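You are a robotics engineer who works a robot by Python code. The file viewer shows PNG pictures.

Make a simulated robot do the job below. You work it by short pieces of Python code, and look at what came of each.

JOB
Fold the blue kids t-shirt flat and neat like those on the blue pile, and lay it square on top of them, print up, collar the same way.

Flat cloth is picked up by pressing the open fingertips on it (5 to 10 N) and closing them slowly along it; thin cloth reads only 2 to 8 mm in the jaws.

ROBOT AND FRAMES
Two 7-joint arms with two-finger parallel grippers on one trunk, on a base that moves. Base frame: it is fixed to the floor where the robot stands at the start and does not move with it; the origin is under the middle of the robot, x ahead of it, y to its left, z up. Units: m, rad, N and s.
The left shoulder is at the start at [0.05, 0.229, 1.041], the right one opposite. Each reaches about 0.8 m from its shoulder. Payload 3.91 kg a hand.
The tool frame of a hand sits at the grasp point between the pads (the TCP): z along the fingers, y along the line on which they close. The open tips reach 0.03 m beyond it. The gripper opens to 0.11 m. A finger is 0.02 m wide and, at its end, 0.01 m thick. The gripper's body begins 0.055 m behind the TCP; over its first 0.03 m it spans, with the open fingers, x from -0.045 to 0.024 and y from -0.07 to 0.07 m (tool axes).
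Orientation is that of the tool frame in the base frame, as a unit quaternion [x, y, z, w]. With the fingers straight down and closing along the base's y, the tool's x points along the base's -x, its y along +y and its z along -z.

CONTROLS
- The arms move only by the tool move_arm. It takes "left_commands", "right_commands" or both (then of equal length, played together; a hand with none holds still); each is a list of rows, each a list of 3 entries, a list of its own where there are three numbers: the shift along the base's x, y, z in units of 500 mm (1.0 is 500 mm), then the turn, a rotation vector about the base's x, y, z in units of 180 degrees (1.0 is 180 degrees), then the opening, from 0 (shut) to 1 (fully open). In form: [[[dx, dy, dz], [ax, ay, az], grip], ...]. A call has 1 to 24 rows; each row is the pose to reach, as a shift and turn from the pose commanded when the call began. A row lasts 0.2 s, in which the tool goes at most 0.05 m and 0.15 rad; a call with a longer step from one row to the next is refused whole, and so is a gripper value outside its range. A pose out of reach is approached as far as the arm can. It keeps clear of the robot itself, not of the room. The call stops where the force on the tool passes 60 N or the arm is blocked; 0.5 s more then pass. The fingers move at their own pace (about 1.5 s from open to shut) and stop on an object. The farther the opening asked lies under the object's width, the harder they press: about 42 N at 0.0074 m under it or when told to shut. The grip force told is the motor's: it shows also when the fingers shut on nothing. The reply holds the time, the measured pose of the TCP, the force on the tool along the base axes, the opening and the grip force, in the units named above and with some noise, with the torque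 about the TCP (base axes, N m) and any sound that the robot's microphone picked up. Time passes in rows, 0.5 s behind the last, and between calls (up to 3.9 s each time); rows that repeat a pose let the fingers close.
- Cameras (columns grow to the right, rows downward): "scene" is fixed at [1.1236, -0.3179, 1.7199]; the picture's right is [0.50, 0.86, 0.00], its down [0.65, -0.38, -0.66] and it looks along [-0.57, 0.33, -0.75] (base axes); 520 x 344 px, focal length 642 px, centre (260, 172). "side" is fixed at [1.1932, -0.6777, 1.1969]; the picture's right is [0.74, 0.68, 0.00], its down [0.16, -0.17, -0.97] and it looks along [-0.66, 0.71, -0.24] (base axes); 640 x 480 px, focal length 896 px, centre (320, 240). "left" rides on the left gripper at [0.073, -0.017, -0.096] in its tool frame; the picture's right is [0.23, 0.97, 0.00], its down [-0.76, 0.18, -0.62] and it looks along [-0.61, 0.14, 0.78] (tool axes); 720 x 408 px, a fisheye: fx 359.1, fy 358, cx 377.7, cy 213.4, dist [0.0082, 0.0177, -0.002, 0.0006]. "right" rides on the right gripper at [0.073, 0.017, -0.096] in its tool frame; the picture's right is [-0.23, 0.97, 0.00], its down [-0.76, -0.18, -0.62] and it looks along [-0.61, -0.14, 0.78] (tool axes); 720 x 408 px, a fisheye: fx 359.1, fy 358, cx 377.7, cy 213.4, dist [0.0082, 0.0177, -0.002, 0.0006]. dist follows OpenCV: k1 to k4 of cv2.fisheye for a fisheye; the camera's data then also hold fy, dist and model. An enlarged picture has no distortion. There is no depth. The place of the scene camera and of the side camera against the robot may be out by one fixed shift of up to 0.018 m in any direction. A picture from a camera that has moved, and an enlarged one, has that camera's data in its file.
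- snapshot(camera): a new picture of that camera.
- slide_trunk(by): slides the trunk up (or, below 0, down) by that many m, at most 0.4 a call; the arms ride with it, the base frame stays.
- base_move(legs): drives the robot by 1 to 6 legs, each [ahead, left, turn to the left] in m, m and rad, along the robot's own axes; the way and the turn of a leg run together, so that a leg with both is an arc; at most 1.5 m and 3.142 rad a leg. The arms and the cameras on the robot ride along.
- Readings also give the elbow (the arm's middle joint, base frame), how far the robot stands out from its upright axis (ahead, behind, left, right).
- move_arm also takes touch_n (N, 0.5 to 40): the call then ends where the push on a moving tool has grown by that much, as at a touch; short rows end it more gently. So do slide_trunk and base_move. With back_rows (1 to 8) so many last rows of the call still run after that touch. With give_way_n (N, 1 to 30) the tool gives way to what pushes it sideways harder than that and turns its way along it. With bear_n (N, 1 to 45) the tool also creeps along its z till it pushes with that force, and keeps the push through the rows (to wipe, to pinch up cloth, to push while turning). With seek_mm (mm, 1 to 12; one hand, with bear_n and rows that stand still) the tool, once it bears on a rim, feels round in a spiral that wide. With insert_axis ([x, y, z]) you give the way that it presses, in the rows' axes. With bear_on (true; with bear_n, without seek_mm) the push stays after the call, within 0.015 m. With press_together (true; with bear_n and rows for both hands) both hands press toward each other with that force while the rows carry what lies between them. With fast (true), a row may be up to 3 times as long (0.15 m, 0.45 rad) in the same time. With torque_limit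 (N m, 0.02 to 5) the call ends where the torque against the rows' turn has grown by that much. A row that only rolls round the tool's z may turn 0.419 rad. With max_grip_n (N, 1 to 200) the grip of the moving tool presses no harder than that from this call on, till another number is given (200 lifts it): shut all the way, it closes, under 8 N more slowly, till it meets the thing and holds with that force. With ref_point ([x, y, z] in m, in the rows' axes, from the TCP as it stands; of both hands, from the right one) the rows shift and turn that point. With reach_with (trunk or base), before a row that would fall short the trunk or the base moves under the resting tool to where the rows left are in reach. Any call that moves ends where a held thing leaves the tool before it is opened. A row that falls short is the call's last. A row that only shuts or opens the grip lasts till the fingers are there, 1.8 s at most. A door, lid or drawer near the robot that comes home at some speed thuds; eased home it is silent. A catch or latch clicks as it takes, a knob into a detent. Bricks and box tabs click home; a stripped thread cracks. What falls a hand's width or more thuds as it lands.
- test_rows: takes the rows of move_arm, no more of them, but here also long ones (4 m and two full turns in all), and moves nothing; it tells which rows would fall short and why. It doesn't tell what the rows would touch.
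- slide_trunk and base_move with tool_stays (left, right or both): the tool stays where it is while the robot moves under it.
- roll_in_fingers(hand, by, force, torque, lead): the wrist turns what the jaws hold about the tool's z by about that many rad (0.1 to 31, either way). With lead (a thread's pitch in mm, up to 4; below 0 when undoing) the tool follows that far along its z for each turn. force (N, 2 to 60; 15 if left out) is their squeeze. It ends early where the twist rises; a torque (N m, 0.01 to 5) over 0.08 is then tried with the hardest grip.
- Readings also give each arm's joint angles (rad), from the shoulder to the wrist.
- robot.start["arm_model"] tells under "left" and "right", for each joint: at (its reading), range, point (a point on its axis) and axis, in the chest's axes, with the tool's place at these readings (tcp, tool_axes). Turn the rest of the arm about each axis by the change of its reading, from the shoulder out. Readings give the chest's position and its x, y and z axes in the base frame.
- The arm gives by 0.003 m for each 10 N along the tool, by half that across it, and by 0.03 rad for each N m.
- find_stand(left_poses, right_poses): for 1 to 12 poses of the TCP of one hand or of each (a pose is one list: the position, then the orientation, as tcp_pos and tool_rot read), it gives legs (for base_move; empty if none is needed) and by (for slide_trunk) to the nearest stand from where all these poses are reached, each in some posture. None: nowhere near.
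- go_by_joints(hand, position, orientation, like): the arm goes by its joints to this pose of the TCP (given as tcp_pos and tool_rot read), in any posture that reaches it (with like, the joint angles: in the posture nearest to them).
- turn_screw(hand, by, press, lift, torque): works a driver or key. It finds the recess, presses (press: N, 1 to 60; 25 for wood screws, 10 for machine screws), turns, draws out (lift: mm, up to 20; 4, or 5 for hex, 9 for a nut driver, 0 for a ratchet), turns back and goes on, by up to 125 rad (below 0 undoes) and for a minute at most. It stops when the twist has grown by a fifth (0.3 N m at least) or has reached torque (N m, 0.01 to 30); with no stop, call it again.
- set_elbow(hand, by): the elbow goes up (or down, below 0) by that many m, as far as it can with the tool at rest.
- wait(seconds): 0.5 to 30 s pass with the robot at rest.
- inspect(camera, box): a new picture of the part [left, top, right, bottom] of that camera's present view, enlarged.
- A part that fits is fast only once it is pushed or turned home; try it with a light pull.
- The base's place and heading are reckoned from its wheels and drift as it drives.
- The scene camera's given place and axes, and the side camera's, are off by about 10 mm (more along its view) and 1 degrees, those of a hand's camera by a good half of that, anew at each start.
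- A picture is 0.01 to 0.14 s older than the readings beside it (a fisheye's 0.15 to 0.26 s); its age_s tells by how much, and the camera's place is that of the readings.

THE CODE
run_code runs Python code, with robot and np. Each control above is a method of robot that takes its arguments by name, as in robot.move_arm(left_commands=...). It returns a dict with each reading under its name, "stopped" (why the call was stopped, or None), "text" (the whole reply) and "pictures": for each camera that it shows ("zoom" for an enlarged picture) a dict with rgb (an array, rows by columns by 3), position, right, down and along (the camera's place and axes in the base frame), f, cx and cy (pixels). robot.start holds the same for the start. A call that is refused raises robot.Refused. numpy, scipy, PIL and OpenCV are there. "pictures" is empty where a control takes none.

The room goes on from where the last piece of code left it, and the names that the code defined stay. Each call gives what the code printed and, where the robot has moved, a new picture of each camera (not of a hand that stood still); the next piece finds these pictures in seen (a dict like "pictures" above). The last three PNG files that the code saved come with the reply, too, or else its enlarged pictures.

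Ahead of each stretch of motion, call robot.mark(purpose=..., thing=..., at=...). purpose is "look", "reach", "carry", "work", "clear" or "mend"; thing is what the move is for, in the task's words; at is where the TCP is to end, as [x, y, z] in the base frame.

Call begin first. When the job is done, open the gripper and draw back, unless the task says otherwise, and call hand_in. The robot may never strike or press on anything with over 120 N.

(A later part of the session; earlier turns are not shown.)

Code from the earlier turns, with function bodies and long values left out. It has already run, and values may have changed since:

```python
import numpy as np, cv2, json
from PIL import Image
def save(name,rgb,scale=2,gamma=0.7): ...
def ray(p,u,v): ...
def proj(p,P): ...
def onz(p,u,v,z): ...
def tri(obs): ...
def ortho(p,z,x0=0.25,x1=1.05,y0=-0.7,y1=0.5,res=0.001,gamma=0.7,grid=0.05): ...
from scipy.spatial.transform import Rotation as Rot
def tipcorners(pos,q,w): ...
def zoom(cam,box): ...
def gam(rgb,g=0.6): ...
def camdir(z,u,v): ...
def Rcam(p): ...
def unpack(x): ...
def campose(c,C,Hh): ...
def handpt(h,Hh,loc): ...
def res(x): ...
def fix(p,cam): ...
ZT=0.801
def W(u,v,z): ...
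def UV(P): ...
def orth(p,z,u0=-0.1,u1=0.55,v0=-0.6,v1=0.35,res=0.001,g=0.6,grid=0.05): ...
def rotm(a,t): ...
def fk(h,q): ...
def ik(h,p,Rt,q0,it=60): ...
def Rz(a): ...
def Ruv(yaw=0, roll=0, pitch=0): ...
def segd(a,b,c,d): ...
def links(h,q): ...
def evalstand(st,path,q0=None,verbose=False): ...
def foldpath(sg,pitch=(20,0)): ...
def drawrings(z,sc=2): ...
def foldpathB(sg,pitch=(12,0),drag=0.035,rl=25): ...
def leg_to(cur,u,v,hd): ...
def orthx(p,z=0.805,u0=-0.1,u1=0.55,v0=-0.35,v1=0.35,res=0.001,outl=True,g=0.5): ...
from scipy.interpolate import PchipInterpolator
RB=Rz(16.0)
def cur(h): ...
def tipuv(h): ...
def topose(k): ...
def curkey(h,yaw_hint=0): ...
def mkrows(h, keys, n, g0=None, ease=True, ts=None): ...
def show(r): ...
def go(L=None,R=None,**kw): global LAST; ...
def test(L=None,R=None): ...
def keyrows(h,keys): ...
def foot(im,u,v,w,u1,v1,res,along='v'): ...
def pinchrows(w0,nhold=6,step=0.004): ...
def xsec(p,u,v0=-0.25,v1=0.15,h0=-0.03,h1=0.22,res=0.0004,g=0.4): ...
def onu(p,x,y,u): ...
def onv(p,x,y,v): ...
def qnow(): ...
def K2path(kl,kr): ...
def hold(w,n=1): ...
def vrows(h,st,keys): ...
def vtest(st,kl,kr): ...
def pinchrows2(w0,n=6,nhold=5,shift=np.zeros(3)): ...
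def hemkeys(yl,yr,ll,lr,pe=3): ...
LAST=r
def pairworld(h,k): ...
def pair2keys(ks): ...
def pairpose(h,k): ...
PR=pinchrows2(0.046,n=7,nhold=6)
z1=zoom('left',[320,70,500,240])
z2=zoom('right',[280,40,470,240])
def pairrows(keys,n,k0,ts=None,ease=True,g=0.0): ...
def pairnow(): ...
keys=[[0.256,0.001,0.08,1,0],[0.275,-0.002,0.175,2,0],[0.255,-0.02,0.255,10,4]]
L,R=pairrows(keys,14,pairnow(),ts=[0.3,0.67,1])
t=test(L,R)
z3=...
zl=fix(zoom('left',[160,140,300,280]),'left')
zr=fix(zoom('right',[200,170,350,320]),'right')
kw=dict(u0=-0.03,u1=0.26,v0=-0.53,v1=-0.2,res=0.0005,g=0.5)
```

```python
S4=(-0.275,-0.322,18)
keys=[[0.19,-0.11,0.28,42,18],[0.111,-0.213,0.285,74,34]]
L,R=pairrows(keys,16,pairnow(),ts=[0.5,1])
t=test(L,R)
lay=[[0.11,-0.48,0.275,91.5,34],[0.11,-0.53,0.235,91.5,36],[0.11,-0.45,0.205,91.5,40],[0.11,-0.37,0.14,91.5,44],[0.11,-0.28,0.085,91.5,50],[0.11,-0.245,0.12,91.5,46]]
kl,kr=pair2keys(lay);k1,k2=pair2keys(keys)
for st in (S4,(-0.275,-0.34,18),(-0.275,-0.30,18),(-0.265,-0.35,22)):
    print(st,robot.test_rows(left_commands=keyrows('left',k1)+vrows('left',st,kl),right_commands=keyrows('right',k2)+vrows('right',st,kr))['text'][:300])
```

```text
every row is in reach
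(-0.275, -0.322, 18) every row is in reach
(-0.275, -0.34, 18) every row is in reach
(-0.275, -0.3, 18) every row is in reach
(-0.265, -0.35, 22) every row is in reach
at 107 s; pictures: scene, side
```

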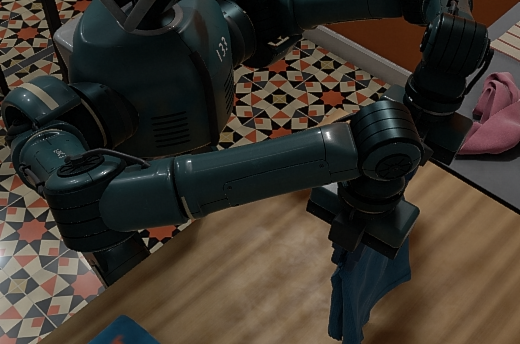

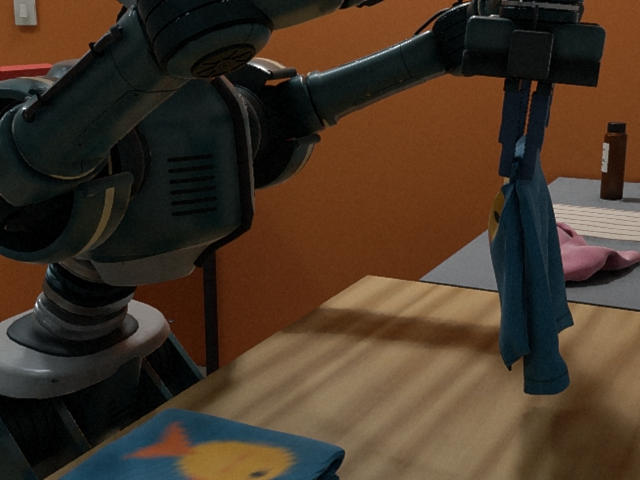

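```python
r=go(L,R)
if r['stopped'] is None:
    leg=leg_to(LAST['robot x, y, heading'],-0.275,-0.327,18);print(leg)
    r=robot.base_move(legs=[leg]);LAST=r;show(r);print(pairnow())
```

```text
stopped None clock 110.4
left [  0.0418  -0.1938   0.2848 -13.3132  35.3616   1.764 ] F [0.7, -0.1, 0.1] w 0.0072 g 14.3 q [2.265, 0.052, -1.454, 1.707, 2.154, -1.0, 1.51]
right [  0.1801  -0.2333   0.2853 -13.3525  32.8699  -8.9584] F [-1.1, 0.2, -0.7] w 0.007 g 18.9 q [2.553, 0.389, -2.239, 1.552, -0.969, 2.012, -2.098]
chest [0.2913, -0.0372, 1.0407] [0.2888, -0.0373, 0.289]
["left joints allow a turn about the tool's z of: [4.538, -1.92]", "right joints allow a turn about the tool's z of: [5.236, -0.873]"]
[-0.09884593941731115, -0.3209385783139106, 0.304411945678072]
stopped None clock 114.0
left [ 0.0438 -0.4337  0.2847  1.2092 33.6688 11.8403] F [0.6, 0.0, 0.3] w 0.0072 g 13.4 q [2.269, 0.052, -1.456, 1.709, 2.152, -0.997, 1.52]
right [ 0.187  -0.4309  0.2851  0.936  33.9508  0.4499] F [-0.9, -0.4, -0.7] w 0.007 g 18.8 q [2.553, 0.389, -2.239, 1.552, -0.969, 2.012, -2.098]
chest [0.3388, -0.3645, 1.0409] [0.3407, -0.3623, 0.588]
[np.float64(0.11538693742999913), np.float64(-0.43229665072606394), np.float64(0.284889382467827), np.float64(91.13141844564271), np.float64(33.952957027605116)]
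at 114 s; pictures: scene, right, left, side
```

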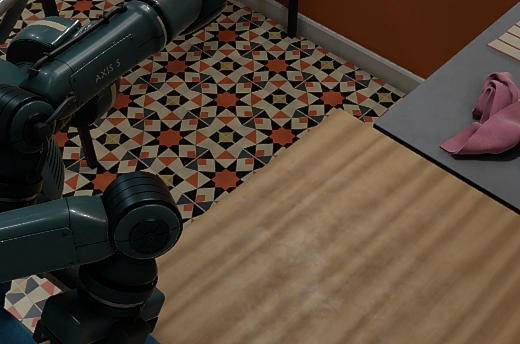

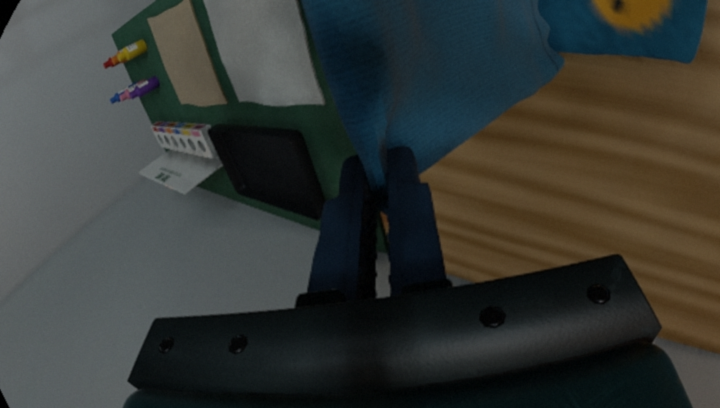

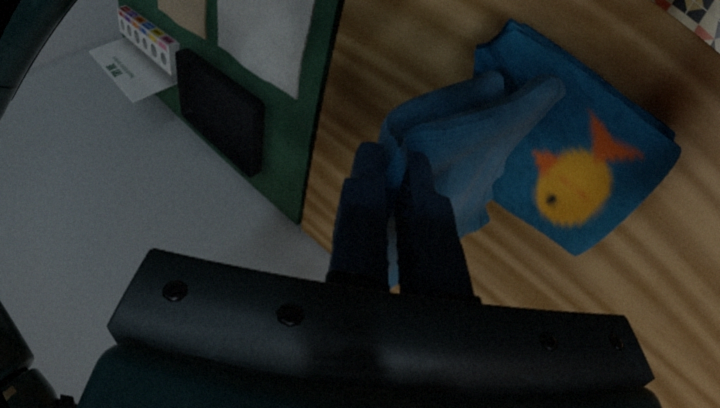

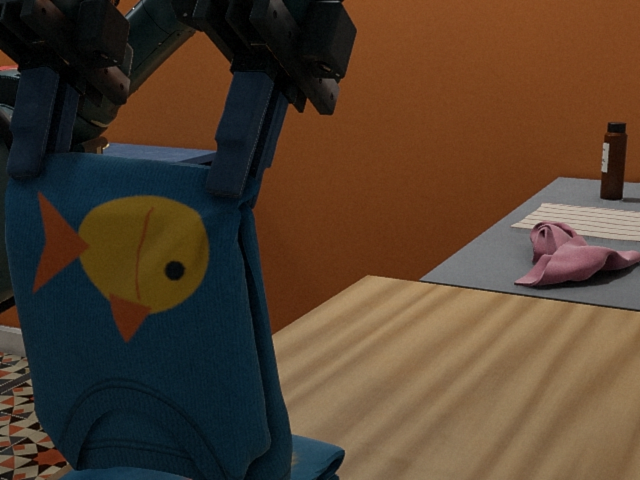

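```python
F15={c:fix(seen[c],c) for c in seen}
zl=fix(zoom('left',[440,10,690,260]),'left')
kw=dict(u0=-0.03,u1=0.26,v0=-0.53,v1=-0.2,res=0.0005,g=0.5)
Image.fromarray(np.hstack([orth(zl,0.856,**kw),orth(F15['right'],0.856,**kw)])).save('o1.png')
zl2=fix(zoom('left',[360,10,600,260]),'left');save('z1.png',zl2['rgb'],1.3,0.45)
z3=fix(zoom('side',[0,330,360,480]),'side');save('z3.png',z3['rgb'],1.6,0.5)
X,e=tri([(F15['left'],551,199),(F15['right'],618,5)]);print(UV(X),e)
```

```text
[ 0.1496 -0.3439  0.8688] [0.0011, 0.0011]
at 116 s; pictures: o1.png, z1.png, z3.png
```

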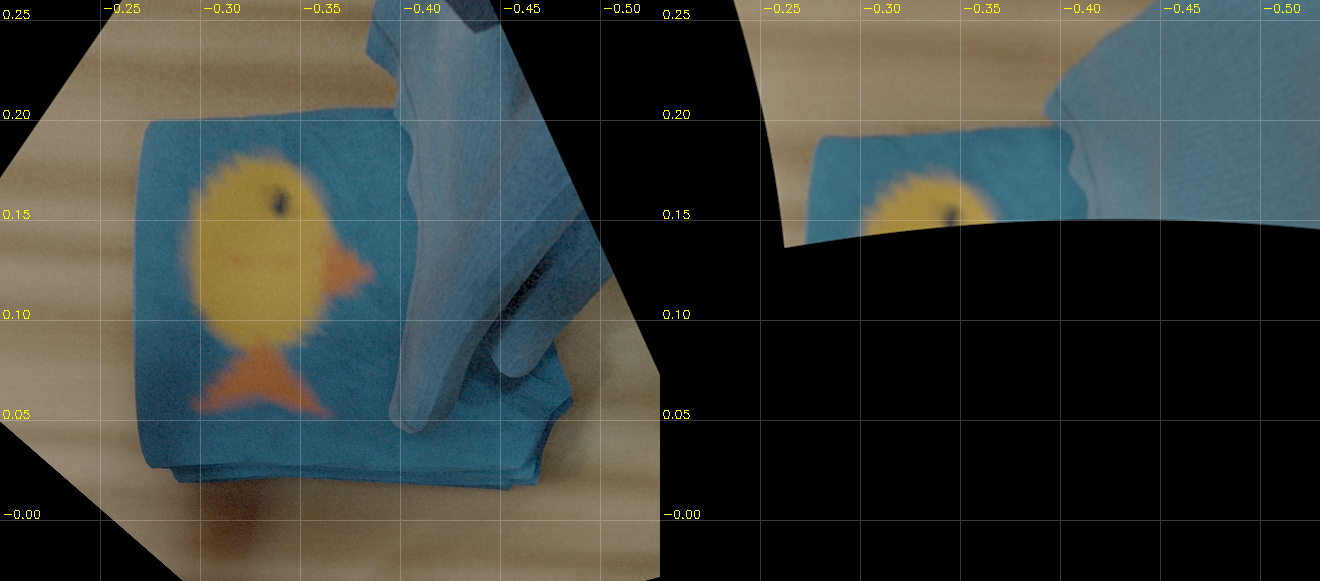

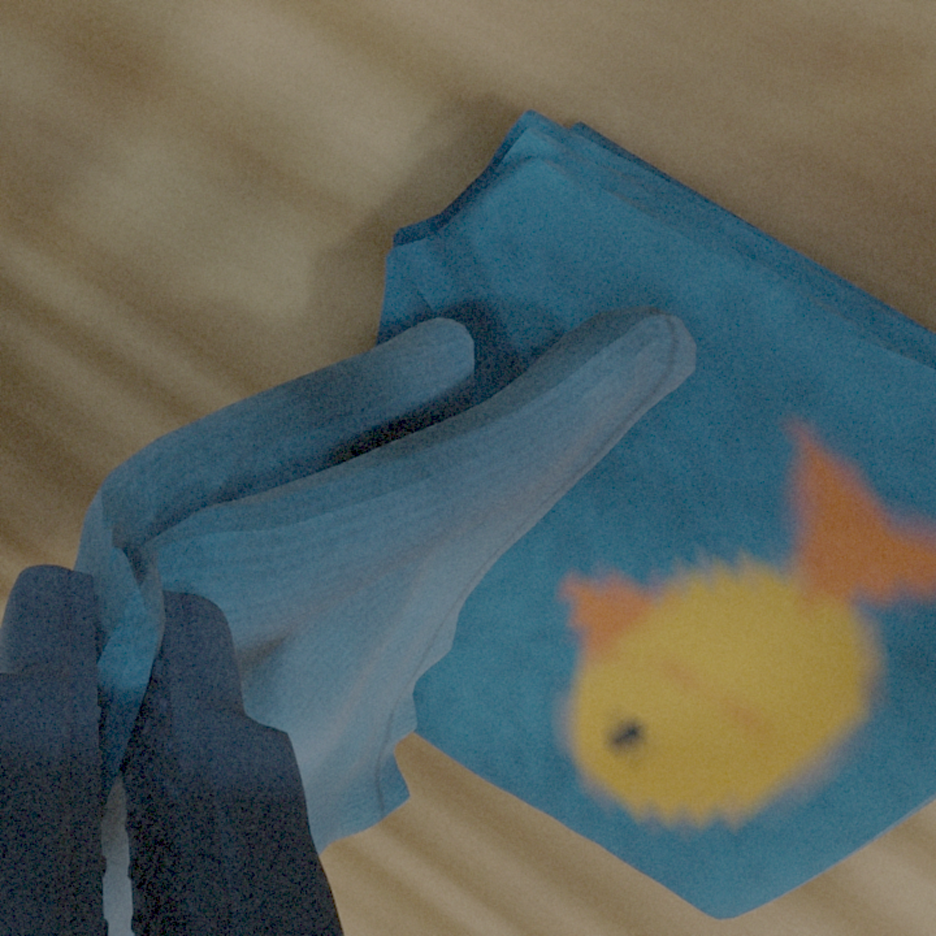

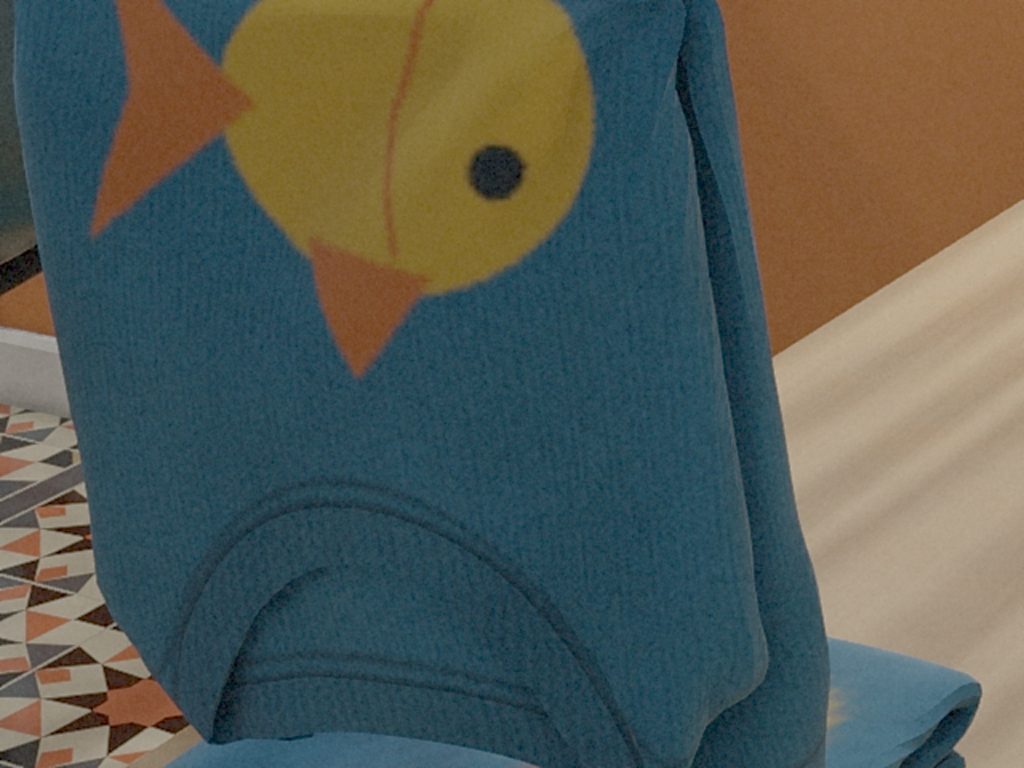

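```python
lay=[[0.112,-0.505,0.278,91,35],[0.112,-0.535,0.25,91,35],[0.112,-0.515,0.226,91,36],[0.112,-0.46,0.22,91,39],[0.112,-0.40,0.195,91,42]]
L,R=pairrows(lay,22,pairnow(),ts=[0.26,0.43,0.58,0.77,1])
t=test(L,R)
if 'every row is in reach' in t:
    robot.mark(purpose='carry',thing='folded t-shirt, lay it on the blue pile',at=W(0.112,-0.27,0.90).tolist())
    r=go(L,R);print(pairnow())
    zl2=fix(zoom('left',[300,0,680,260]),'left');save('z1.png',zl2['rgb'],1.5,0.45)
```

```text
every row is in reach
stopped None clock 120.4
left [ 0.0393 -0.4018  0.1953  0.8519 41.6957 11.3108] F [0.8, -0.4, 0.1] w 0.0072 g 14.1 q [2.149, 0.216, -1.658, 2.037, 1.927, -0.632, 1.621]
right [ 0.1834 -0.3996  0.1948  0.3264 41.866   0.7797] F [-0.7, -0.3, -0.5] w 0.007 g 19.0 q [2.379, 0.243, -2.283, 1.623, -0.998, 1.897, -1.915]
chest [0.3387, -0.3649, 1.0412] [0.3407, -0.3625, 0.588]
["left joints allow a turn about the tool's z of: [4.712, -2.094]", "right joints allow a turn about the tool's z of: [5.061, -1.047]"]
[np.float64(0.11135294248657245), np.float64(-0.40067428031036934), np.float64(0.1950476366813999), np.float64(90.88881708604866), np.float64(41.87157801564016)]
at 121 s; pictures: scene, right, left, side, z1.png
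```

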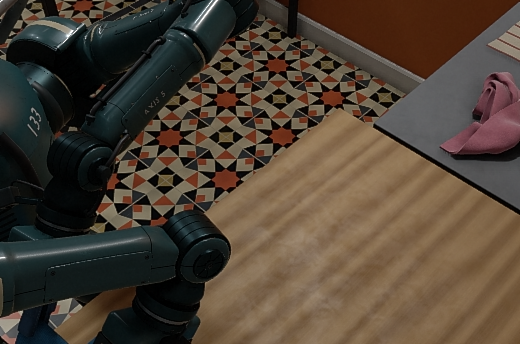

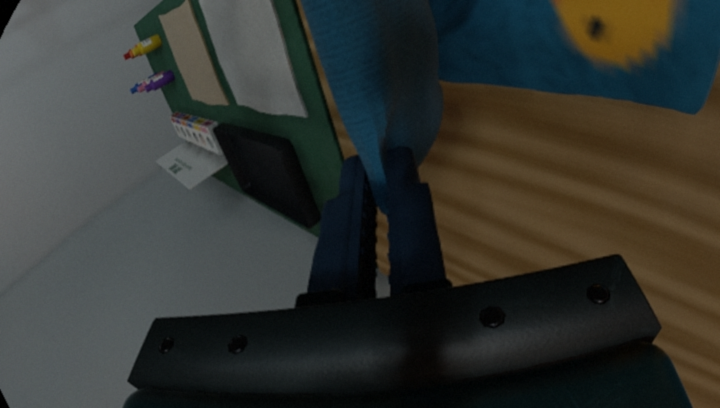

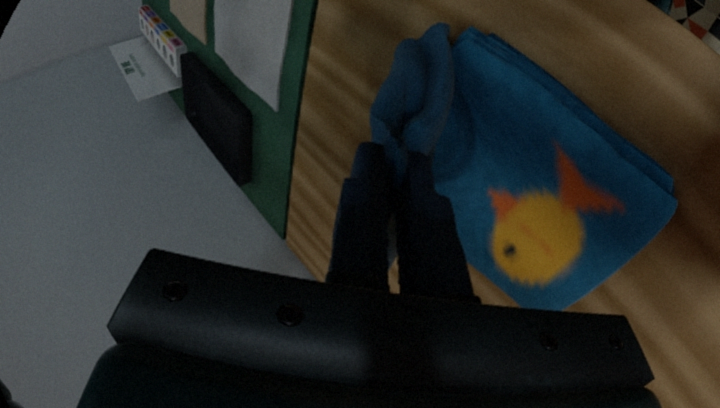

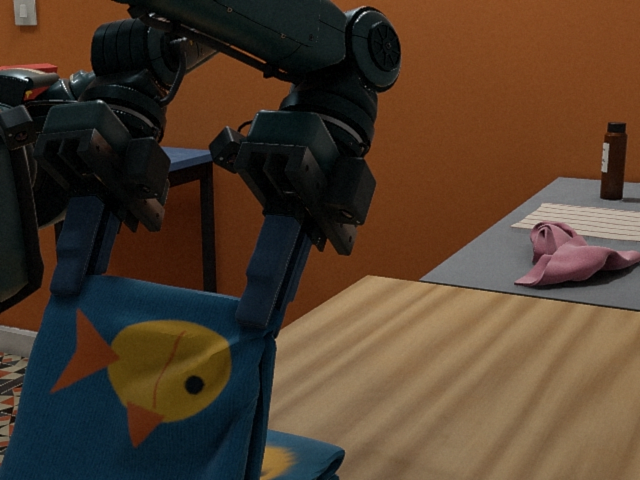

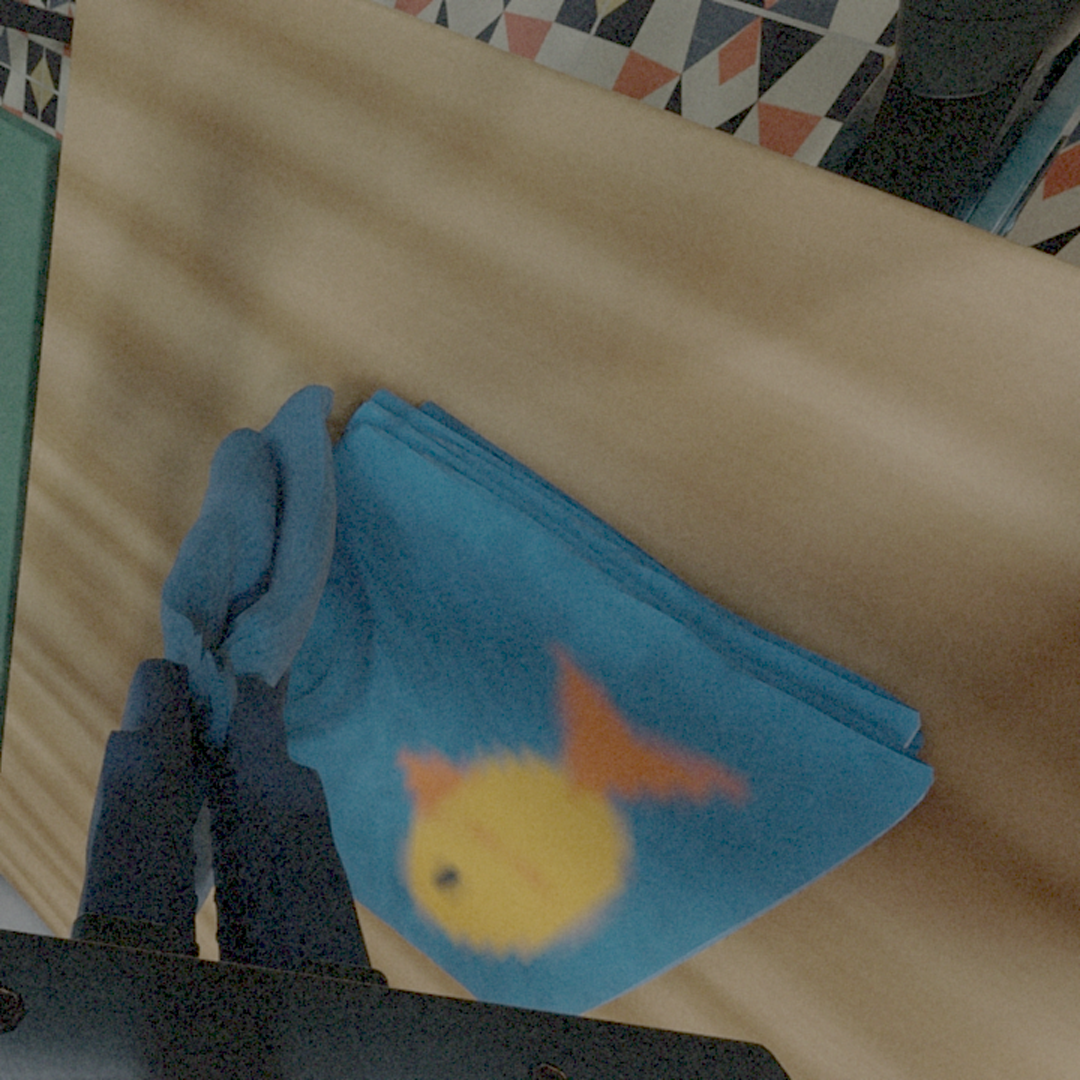

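```python
F16={c:fix(seen[c],c) for c in seen}
kw=dict(u0=-0.03,u1=0.26,v0=-0.53,v1=-0.2,res=0.0005,g=0.5)
Image.fromarray(np.hstack([orth(F16['left'],0.860,**kw),orth(F16['right'],0.860,**kw)])).save('o1.png')
for nm,o in (('eye',[(F16['left'],510,250),(F16['right'],596,27),(F15['left'],551,199),(F15['right'],618,5)]),('tail',[(F16['left'],626,211),(F15['left'],643,155)])):
    X,e=tri(o);print(nm,UV(X)-[0,0,ZT],e)
```

```text
eye [ 0.1495 -0.3432  0.0654] [0.0016, 0.001, 0.0012, 0.0019]
tail [ 0.0551 -0.2983  0.0576] [0.0012, 0.0012]
at 121 s; pictures: o1.png
```

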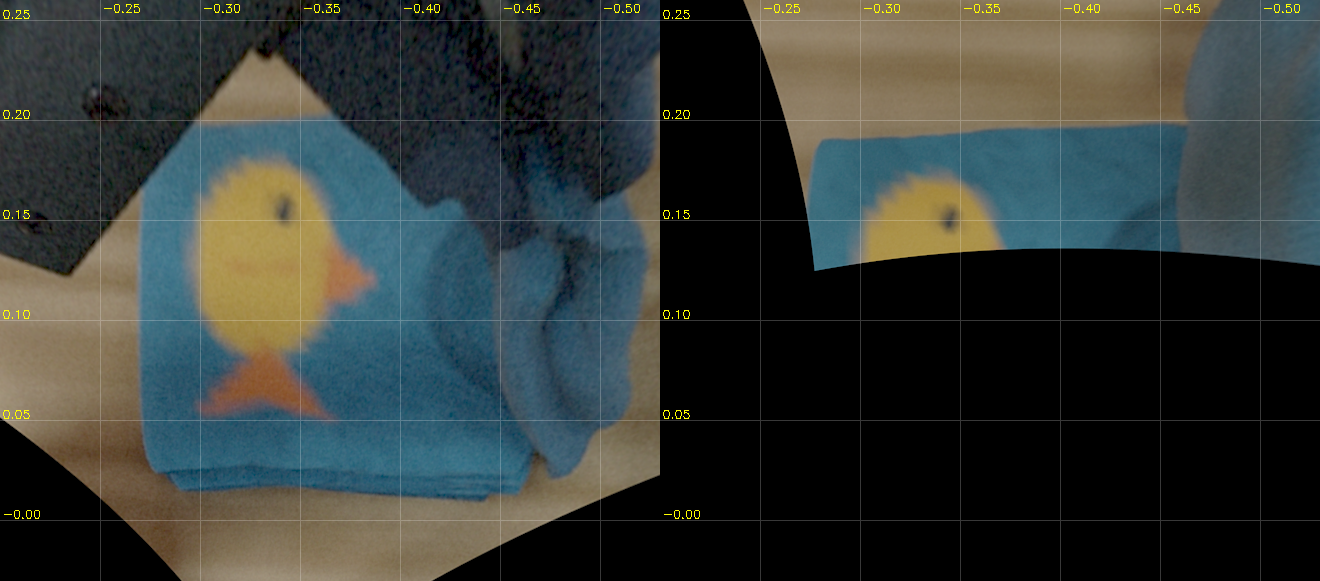

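```python
lay=[[0.111,-0.352,0.152,90.8,45],[0.111,-0.313,0.11,90.8,49],[0.111,-0.294,0.081,90.8,53]]
L,R=pairrows(lay,14,pairnow(),ts=[0.4,0.76,1])
t=test(L,R)
if 'every row is in reach' in t:
    r=go(L,R);print(pairnow())
    zl2=fix(zoom('left',[130,0,520,280]),'left');save('z1.png',zl2['rgb'],1.5,0.45)
    z3=fix(zoom('side',[40,330,400,480]),'side');save('z3.png',z3['rgb'],1.8,0.5)
```

```text
every row is in reach
stopped None clock 125.1
left [ 0.0389 -0.295   0.0804  0.2822 53.0409 11.9595] F [0.8, -0.4, 0.8] w 0.0072 g 13.4 q [1.85, 0.628, -1.974, 2.283, 1.635, -0.304, 1.37]
right [ 0.1836 -0.293   0.0811  0.9091 53.2657  0.4051] F [-0.9, -0.4, 0.1] w 0.007 g 18.6 q [1.981, -0.197, -2.349, 1.164, -1.014, 1.955, -1.864]
chest [0.3386, -0.3648, 1.0409] [0.3407, -0.3625, 0.588]
["left joints allow a turn about the tool's z of: [4.363, -2.618]", "right joints allow a turn about the tool's z of: [4.887, -1.047]"]
[np.float64(0.11125879241622809), np.float64(-0.29399689228176573), np.float64(0.08070574044860912), np.float64(90.78660216485034), np.float64(53.26642625603705)]
at 127 s; pictures: scene, right, left, side, z1.png, z3.png
```

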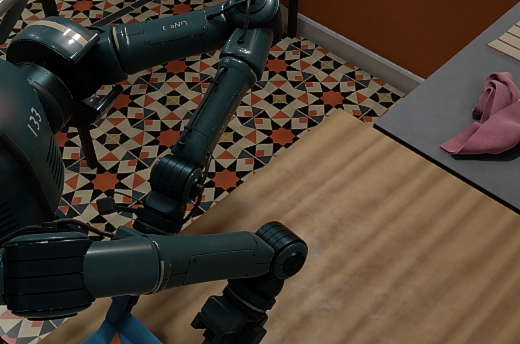

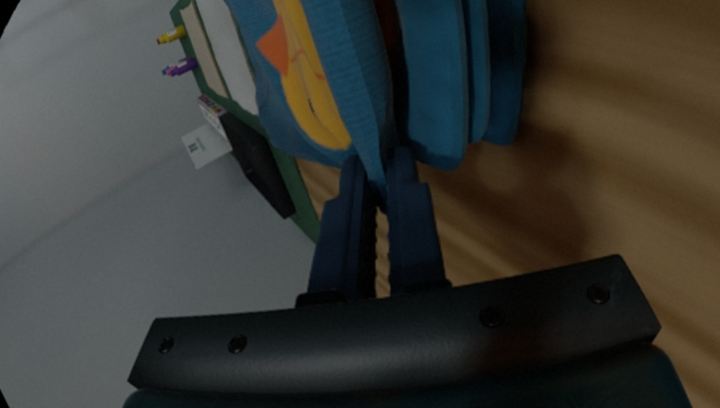

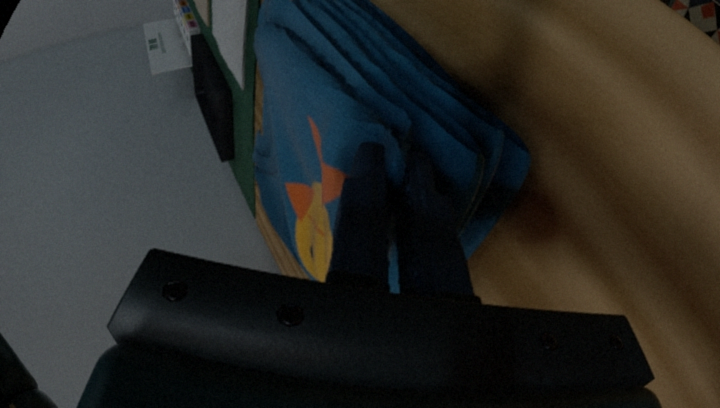

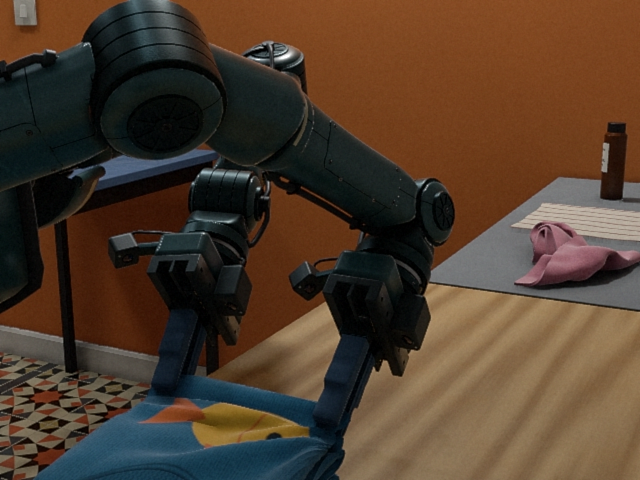

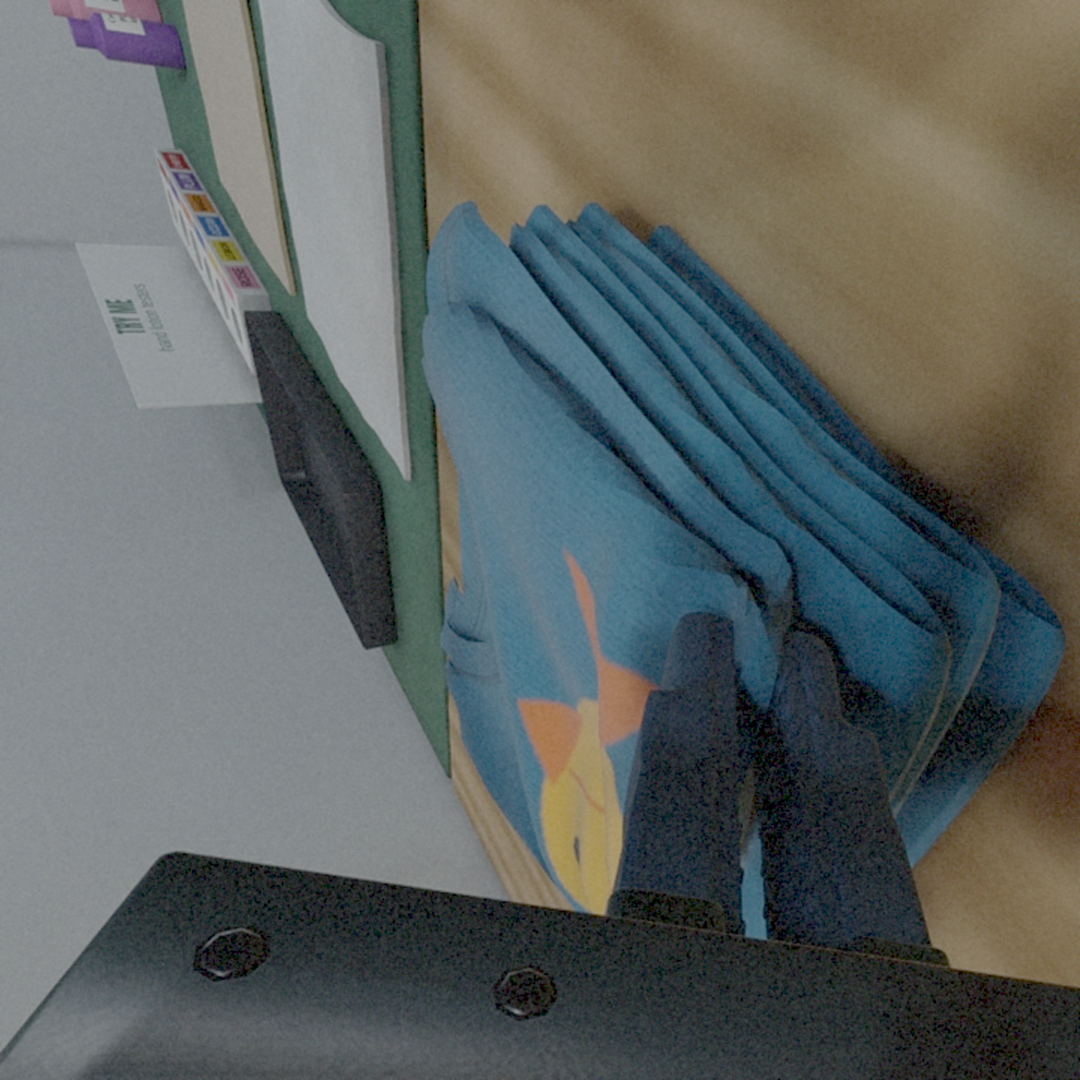

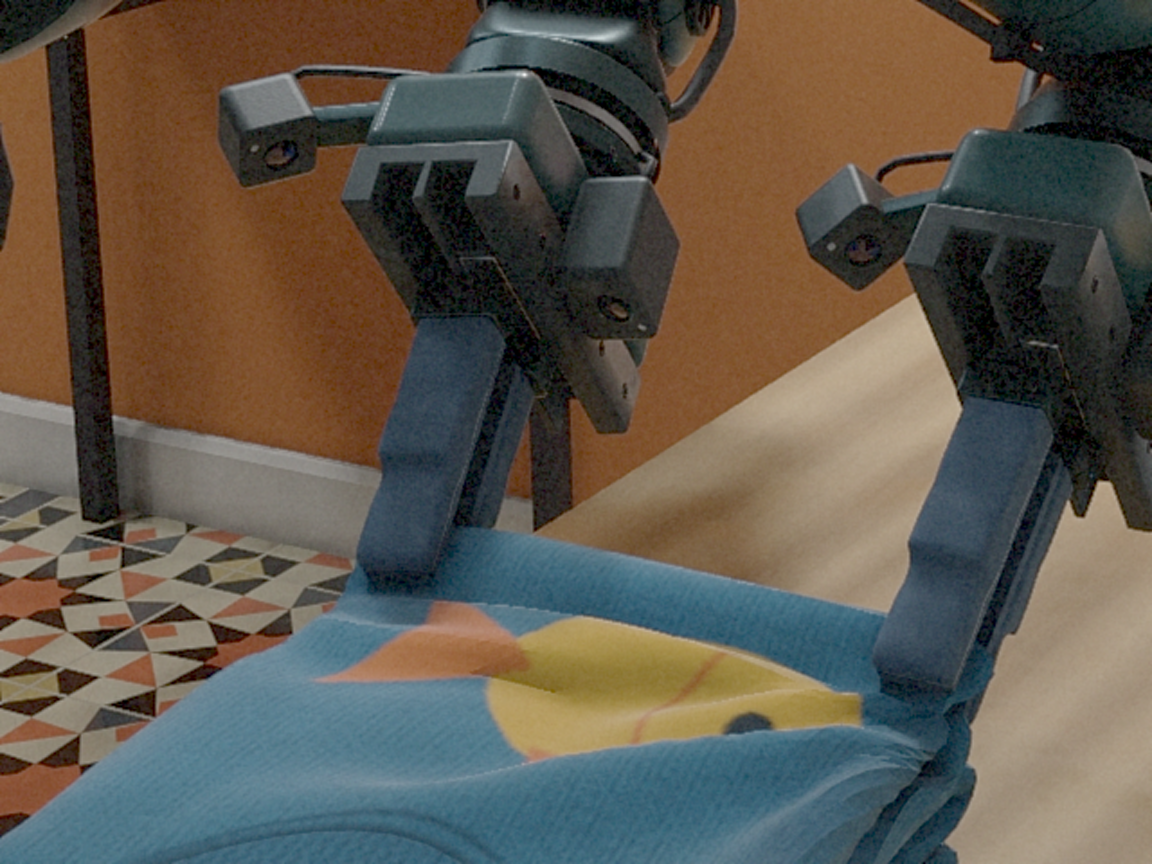

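```python
def usec(p,u,v0=-0.53,v1=-0.22,h0=-0.01,h1=0.14,res=0.0003,g=0.45): return xsec(p,u,v0,v1,h0,h1,res,g)
F17={c:fix(seen[c],c) for c in seen}
Image.fromarray(np.vstack([usec(zl2,0.024),usec(F17['right'],0.192)])).save('x.png')
```

```text
at 127 s; pictures: x.png
```

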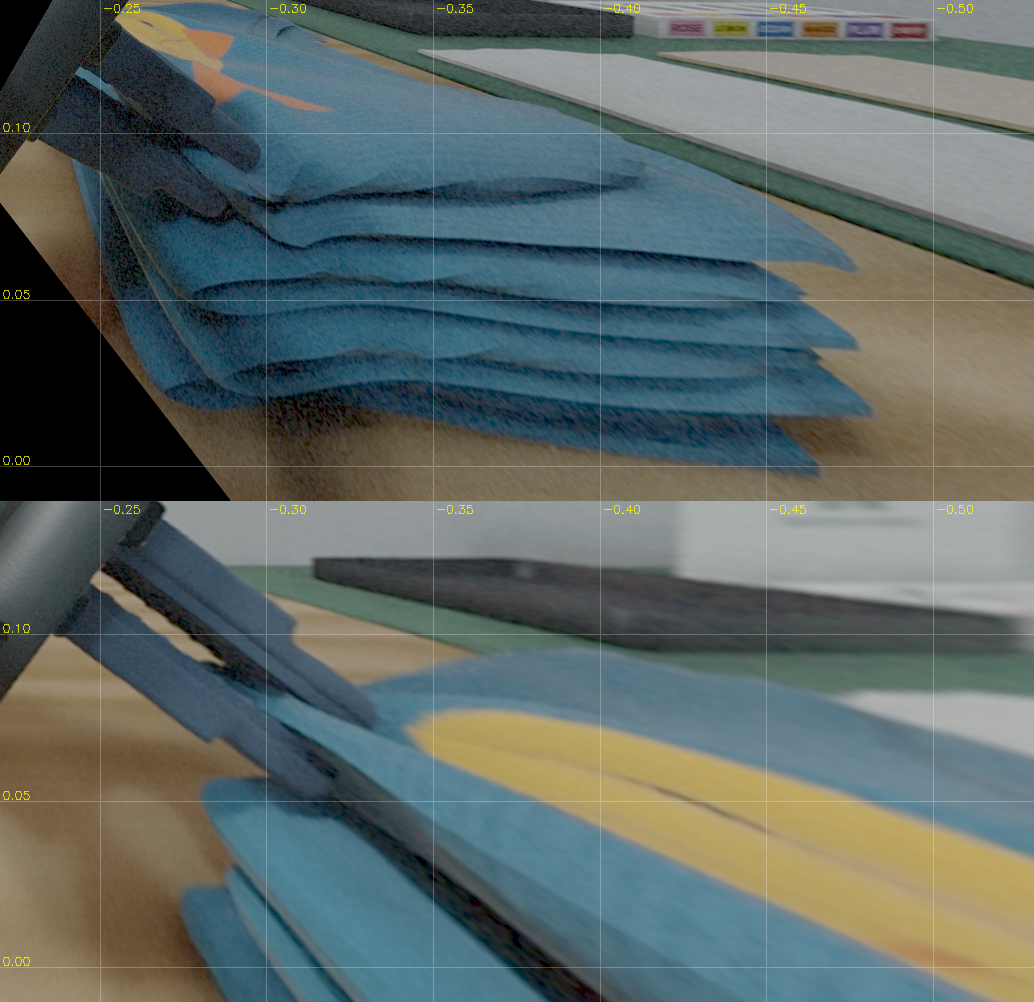

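```python
keys=[[0.111,-0.260,0.104,90.8,50],[0.111,-0.262,0.16,90.8,25],[0.111,-0.30,0.19,90.8,4]]
L,R=pairrows(keys,14,pairnow(),ts=[0.38,0.72,1],g=0.02/0.11)
L=hold(0.02)+L;R=hold(0.02)+R
t=test(L,R)
if 'every row is in reach' in t:
    robot.mark(purpose='clear',thing='folded t-shirt on the blue pile',at=W(0.184,-0.30,1.02).tolist())
    r=go(L,R);print(pairnow())
    z3=fix(zoom('side',[20,330,380,480]),'side');save('z3.png',z3['rgb'],1.8,0.5)
```

```text
every row is in reach
stopped None clock 139.9
left [ 0.0388 -0.3013  0.1907  0.9681  3.9202 11.187 ] F [-0.1, -0.2, 0.3] w 0.0202 g 0.0 q [2.384, 0.131, -1.71, 1.902, 2.164, -1.22, 1.382]
right [ 0.1833 -0.2986  0.1904  0.6719  3.8549  0.2908] F [-0.1, -0.2, -0.3] w 0.02 g 0.0 q [2.337, 0.422, -2.061, 1.625, -0.909, 1.51, -1.861]
chest [0.3387, -0.3649, 1.0409] [0.3407, -0.3624, 0.588]
["left joints allow a turn about the tool's z of: [4.538, -1.92]", "right joints allow a turn about the tool's z of: [5.061, -1.222]"]
[np.float64(0.11105243693850377), np.float64(-0.29994274792076014), np.float64(0.19055357206935553), np.float64(91.07409493826363), np.float64(3.859673668674929)]
at 140 s; pictures: scene, right, left, side, z3.png
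```

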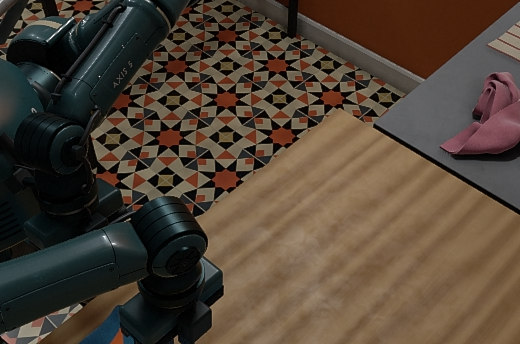

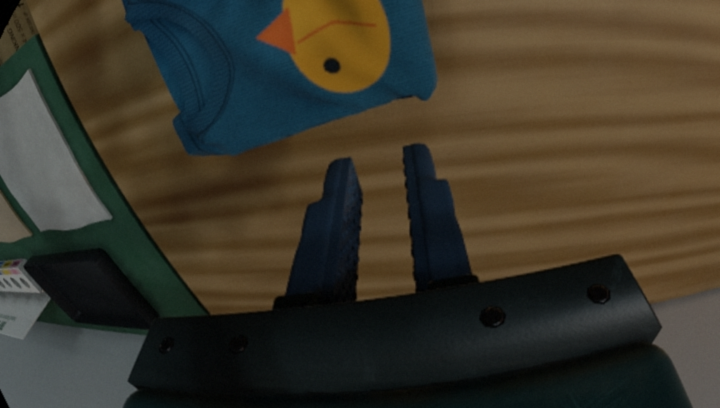

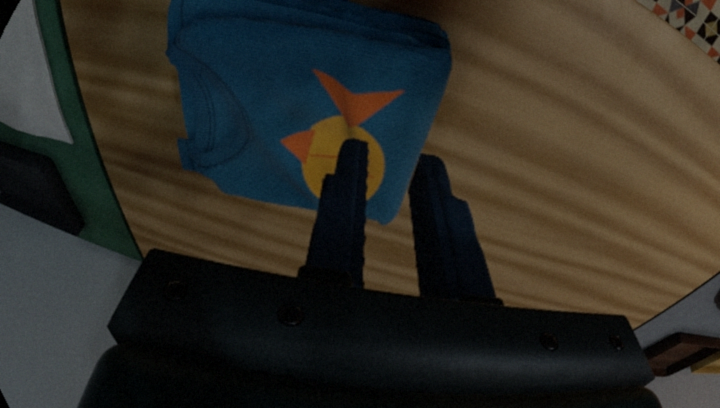

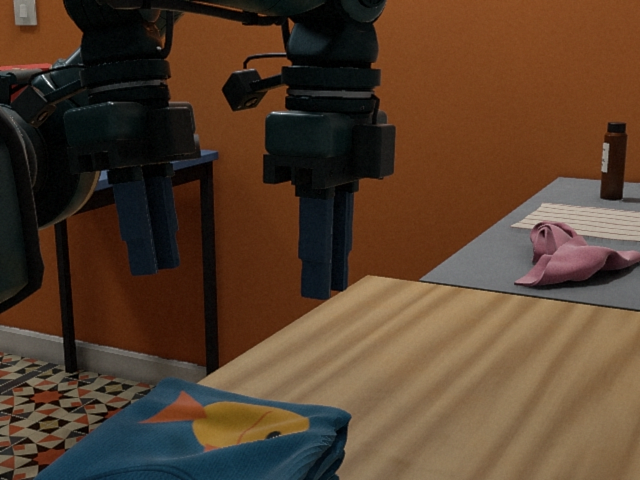

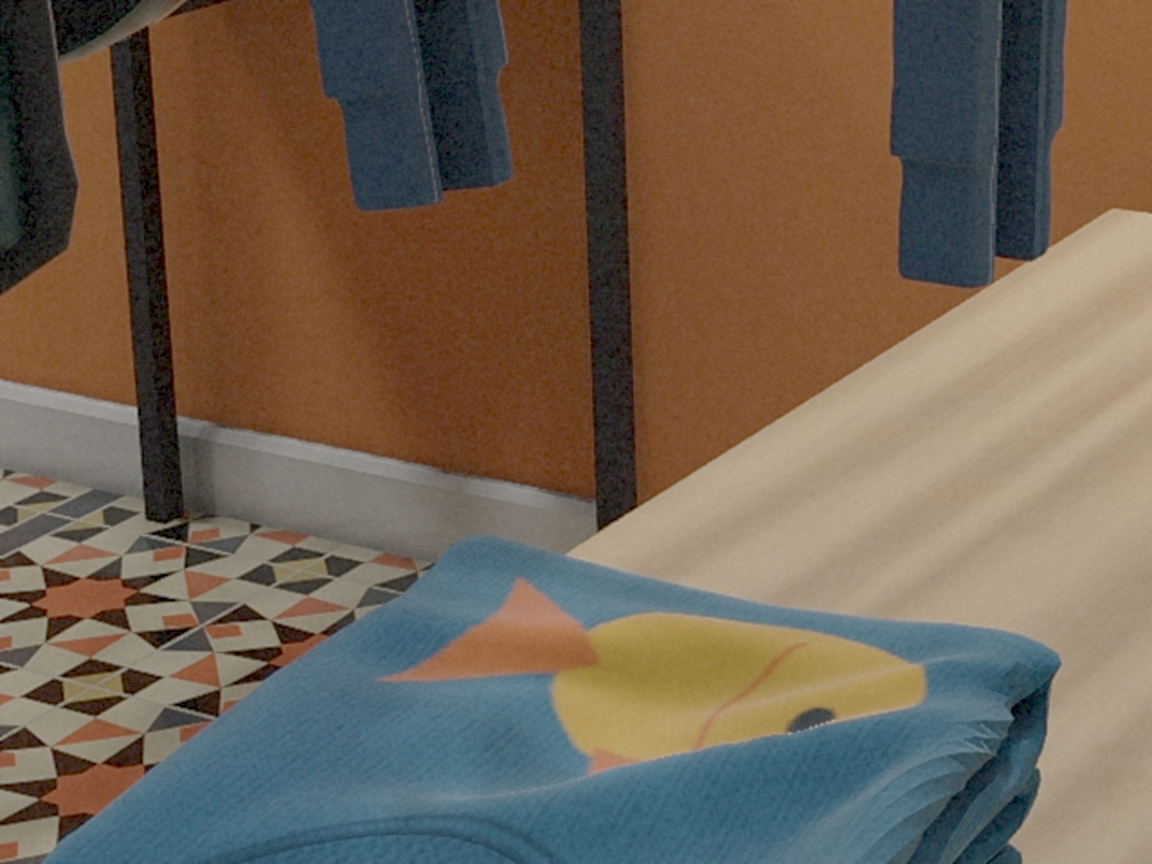

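```python
F18={c:fix(seen[c],c) for c in seen}
zl=fix(zoom('left',[150,0,470,240]),'left');zr=fix(zoom('right',[110,0,450,170]),'right')
kw=dict(u0=-0.03,u1=0.26,v0=-0.53,v1=-0.2,res=0.0005,g=0.45)
Image.fromarray(np.hstack([orth(zl,0.885,**kw),orth(zr,0.885,**kw)])).save('o1.png')
save('z1.png',zl['rgb'],1.5,0.42)
for nm,o in (('eye',[(F18['right'],332.5,65.5),(z3,812/1.8,720/1.8)]),('fin',[(F18['right'],256,39),(F18['left'],279,141)]),('tail1',[(F18['left'],405,90),(z3,520/1.8,577/1.8)]),('tail2',[(F18['left'],313,68),(z3,378/1.8,680/1.8)]),('far corner',[(F18['left'],386,222),(F18['right'],433,96),(z3,1058/1.8,660/1.8)])):
    X,e=tri(o);print(nm,UV(X)-[0,0,ZT],e)
z4=fix(zoom('side',[200,380,380,480]),'side');save('z4.png',z4['rgb'],1.6,0.5)
```

```text
eye [ 0.1604 -0.3317  0.0887] [0.0021, 0.0021]
fin [ 0.1273 -0.377   0.091 ] [0.0003, 0.0003]
tail1 [ 0.0568 -0.296   0.0899] [0.0001, 0.0001]
tail2 [ 0.0593 -0.3586  0.0884] [0.0005, 0.0005]
far corner [ 0.1956 -0.2721  0.0858] [0.001, 0.0022, 0.0018]
at 140 s; pictures: o1.png, z1.png, z4.png
```

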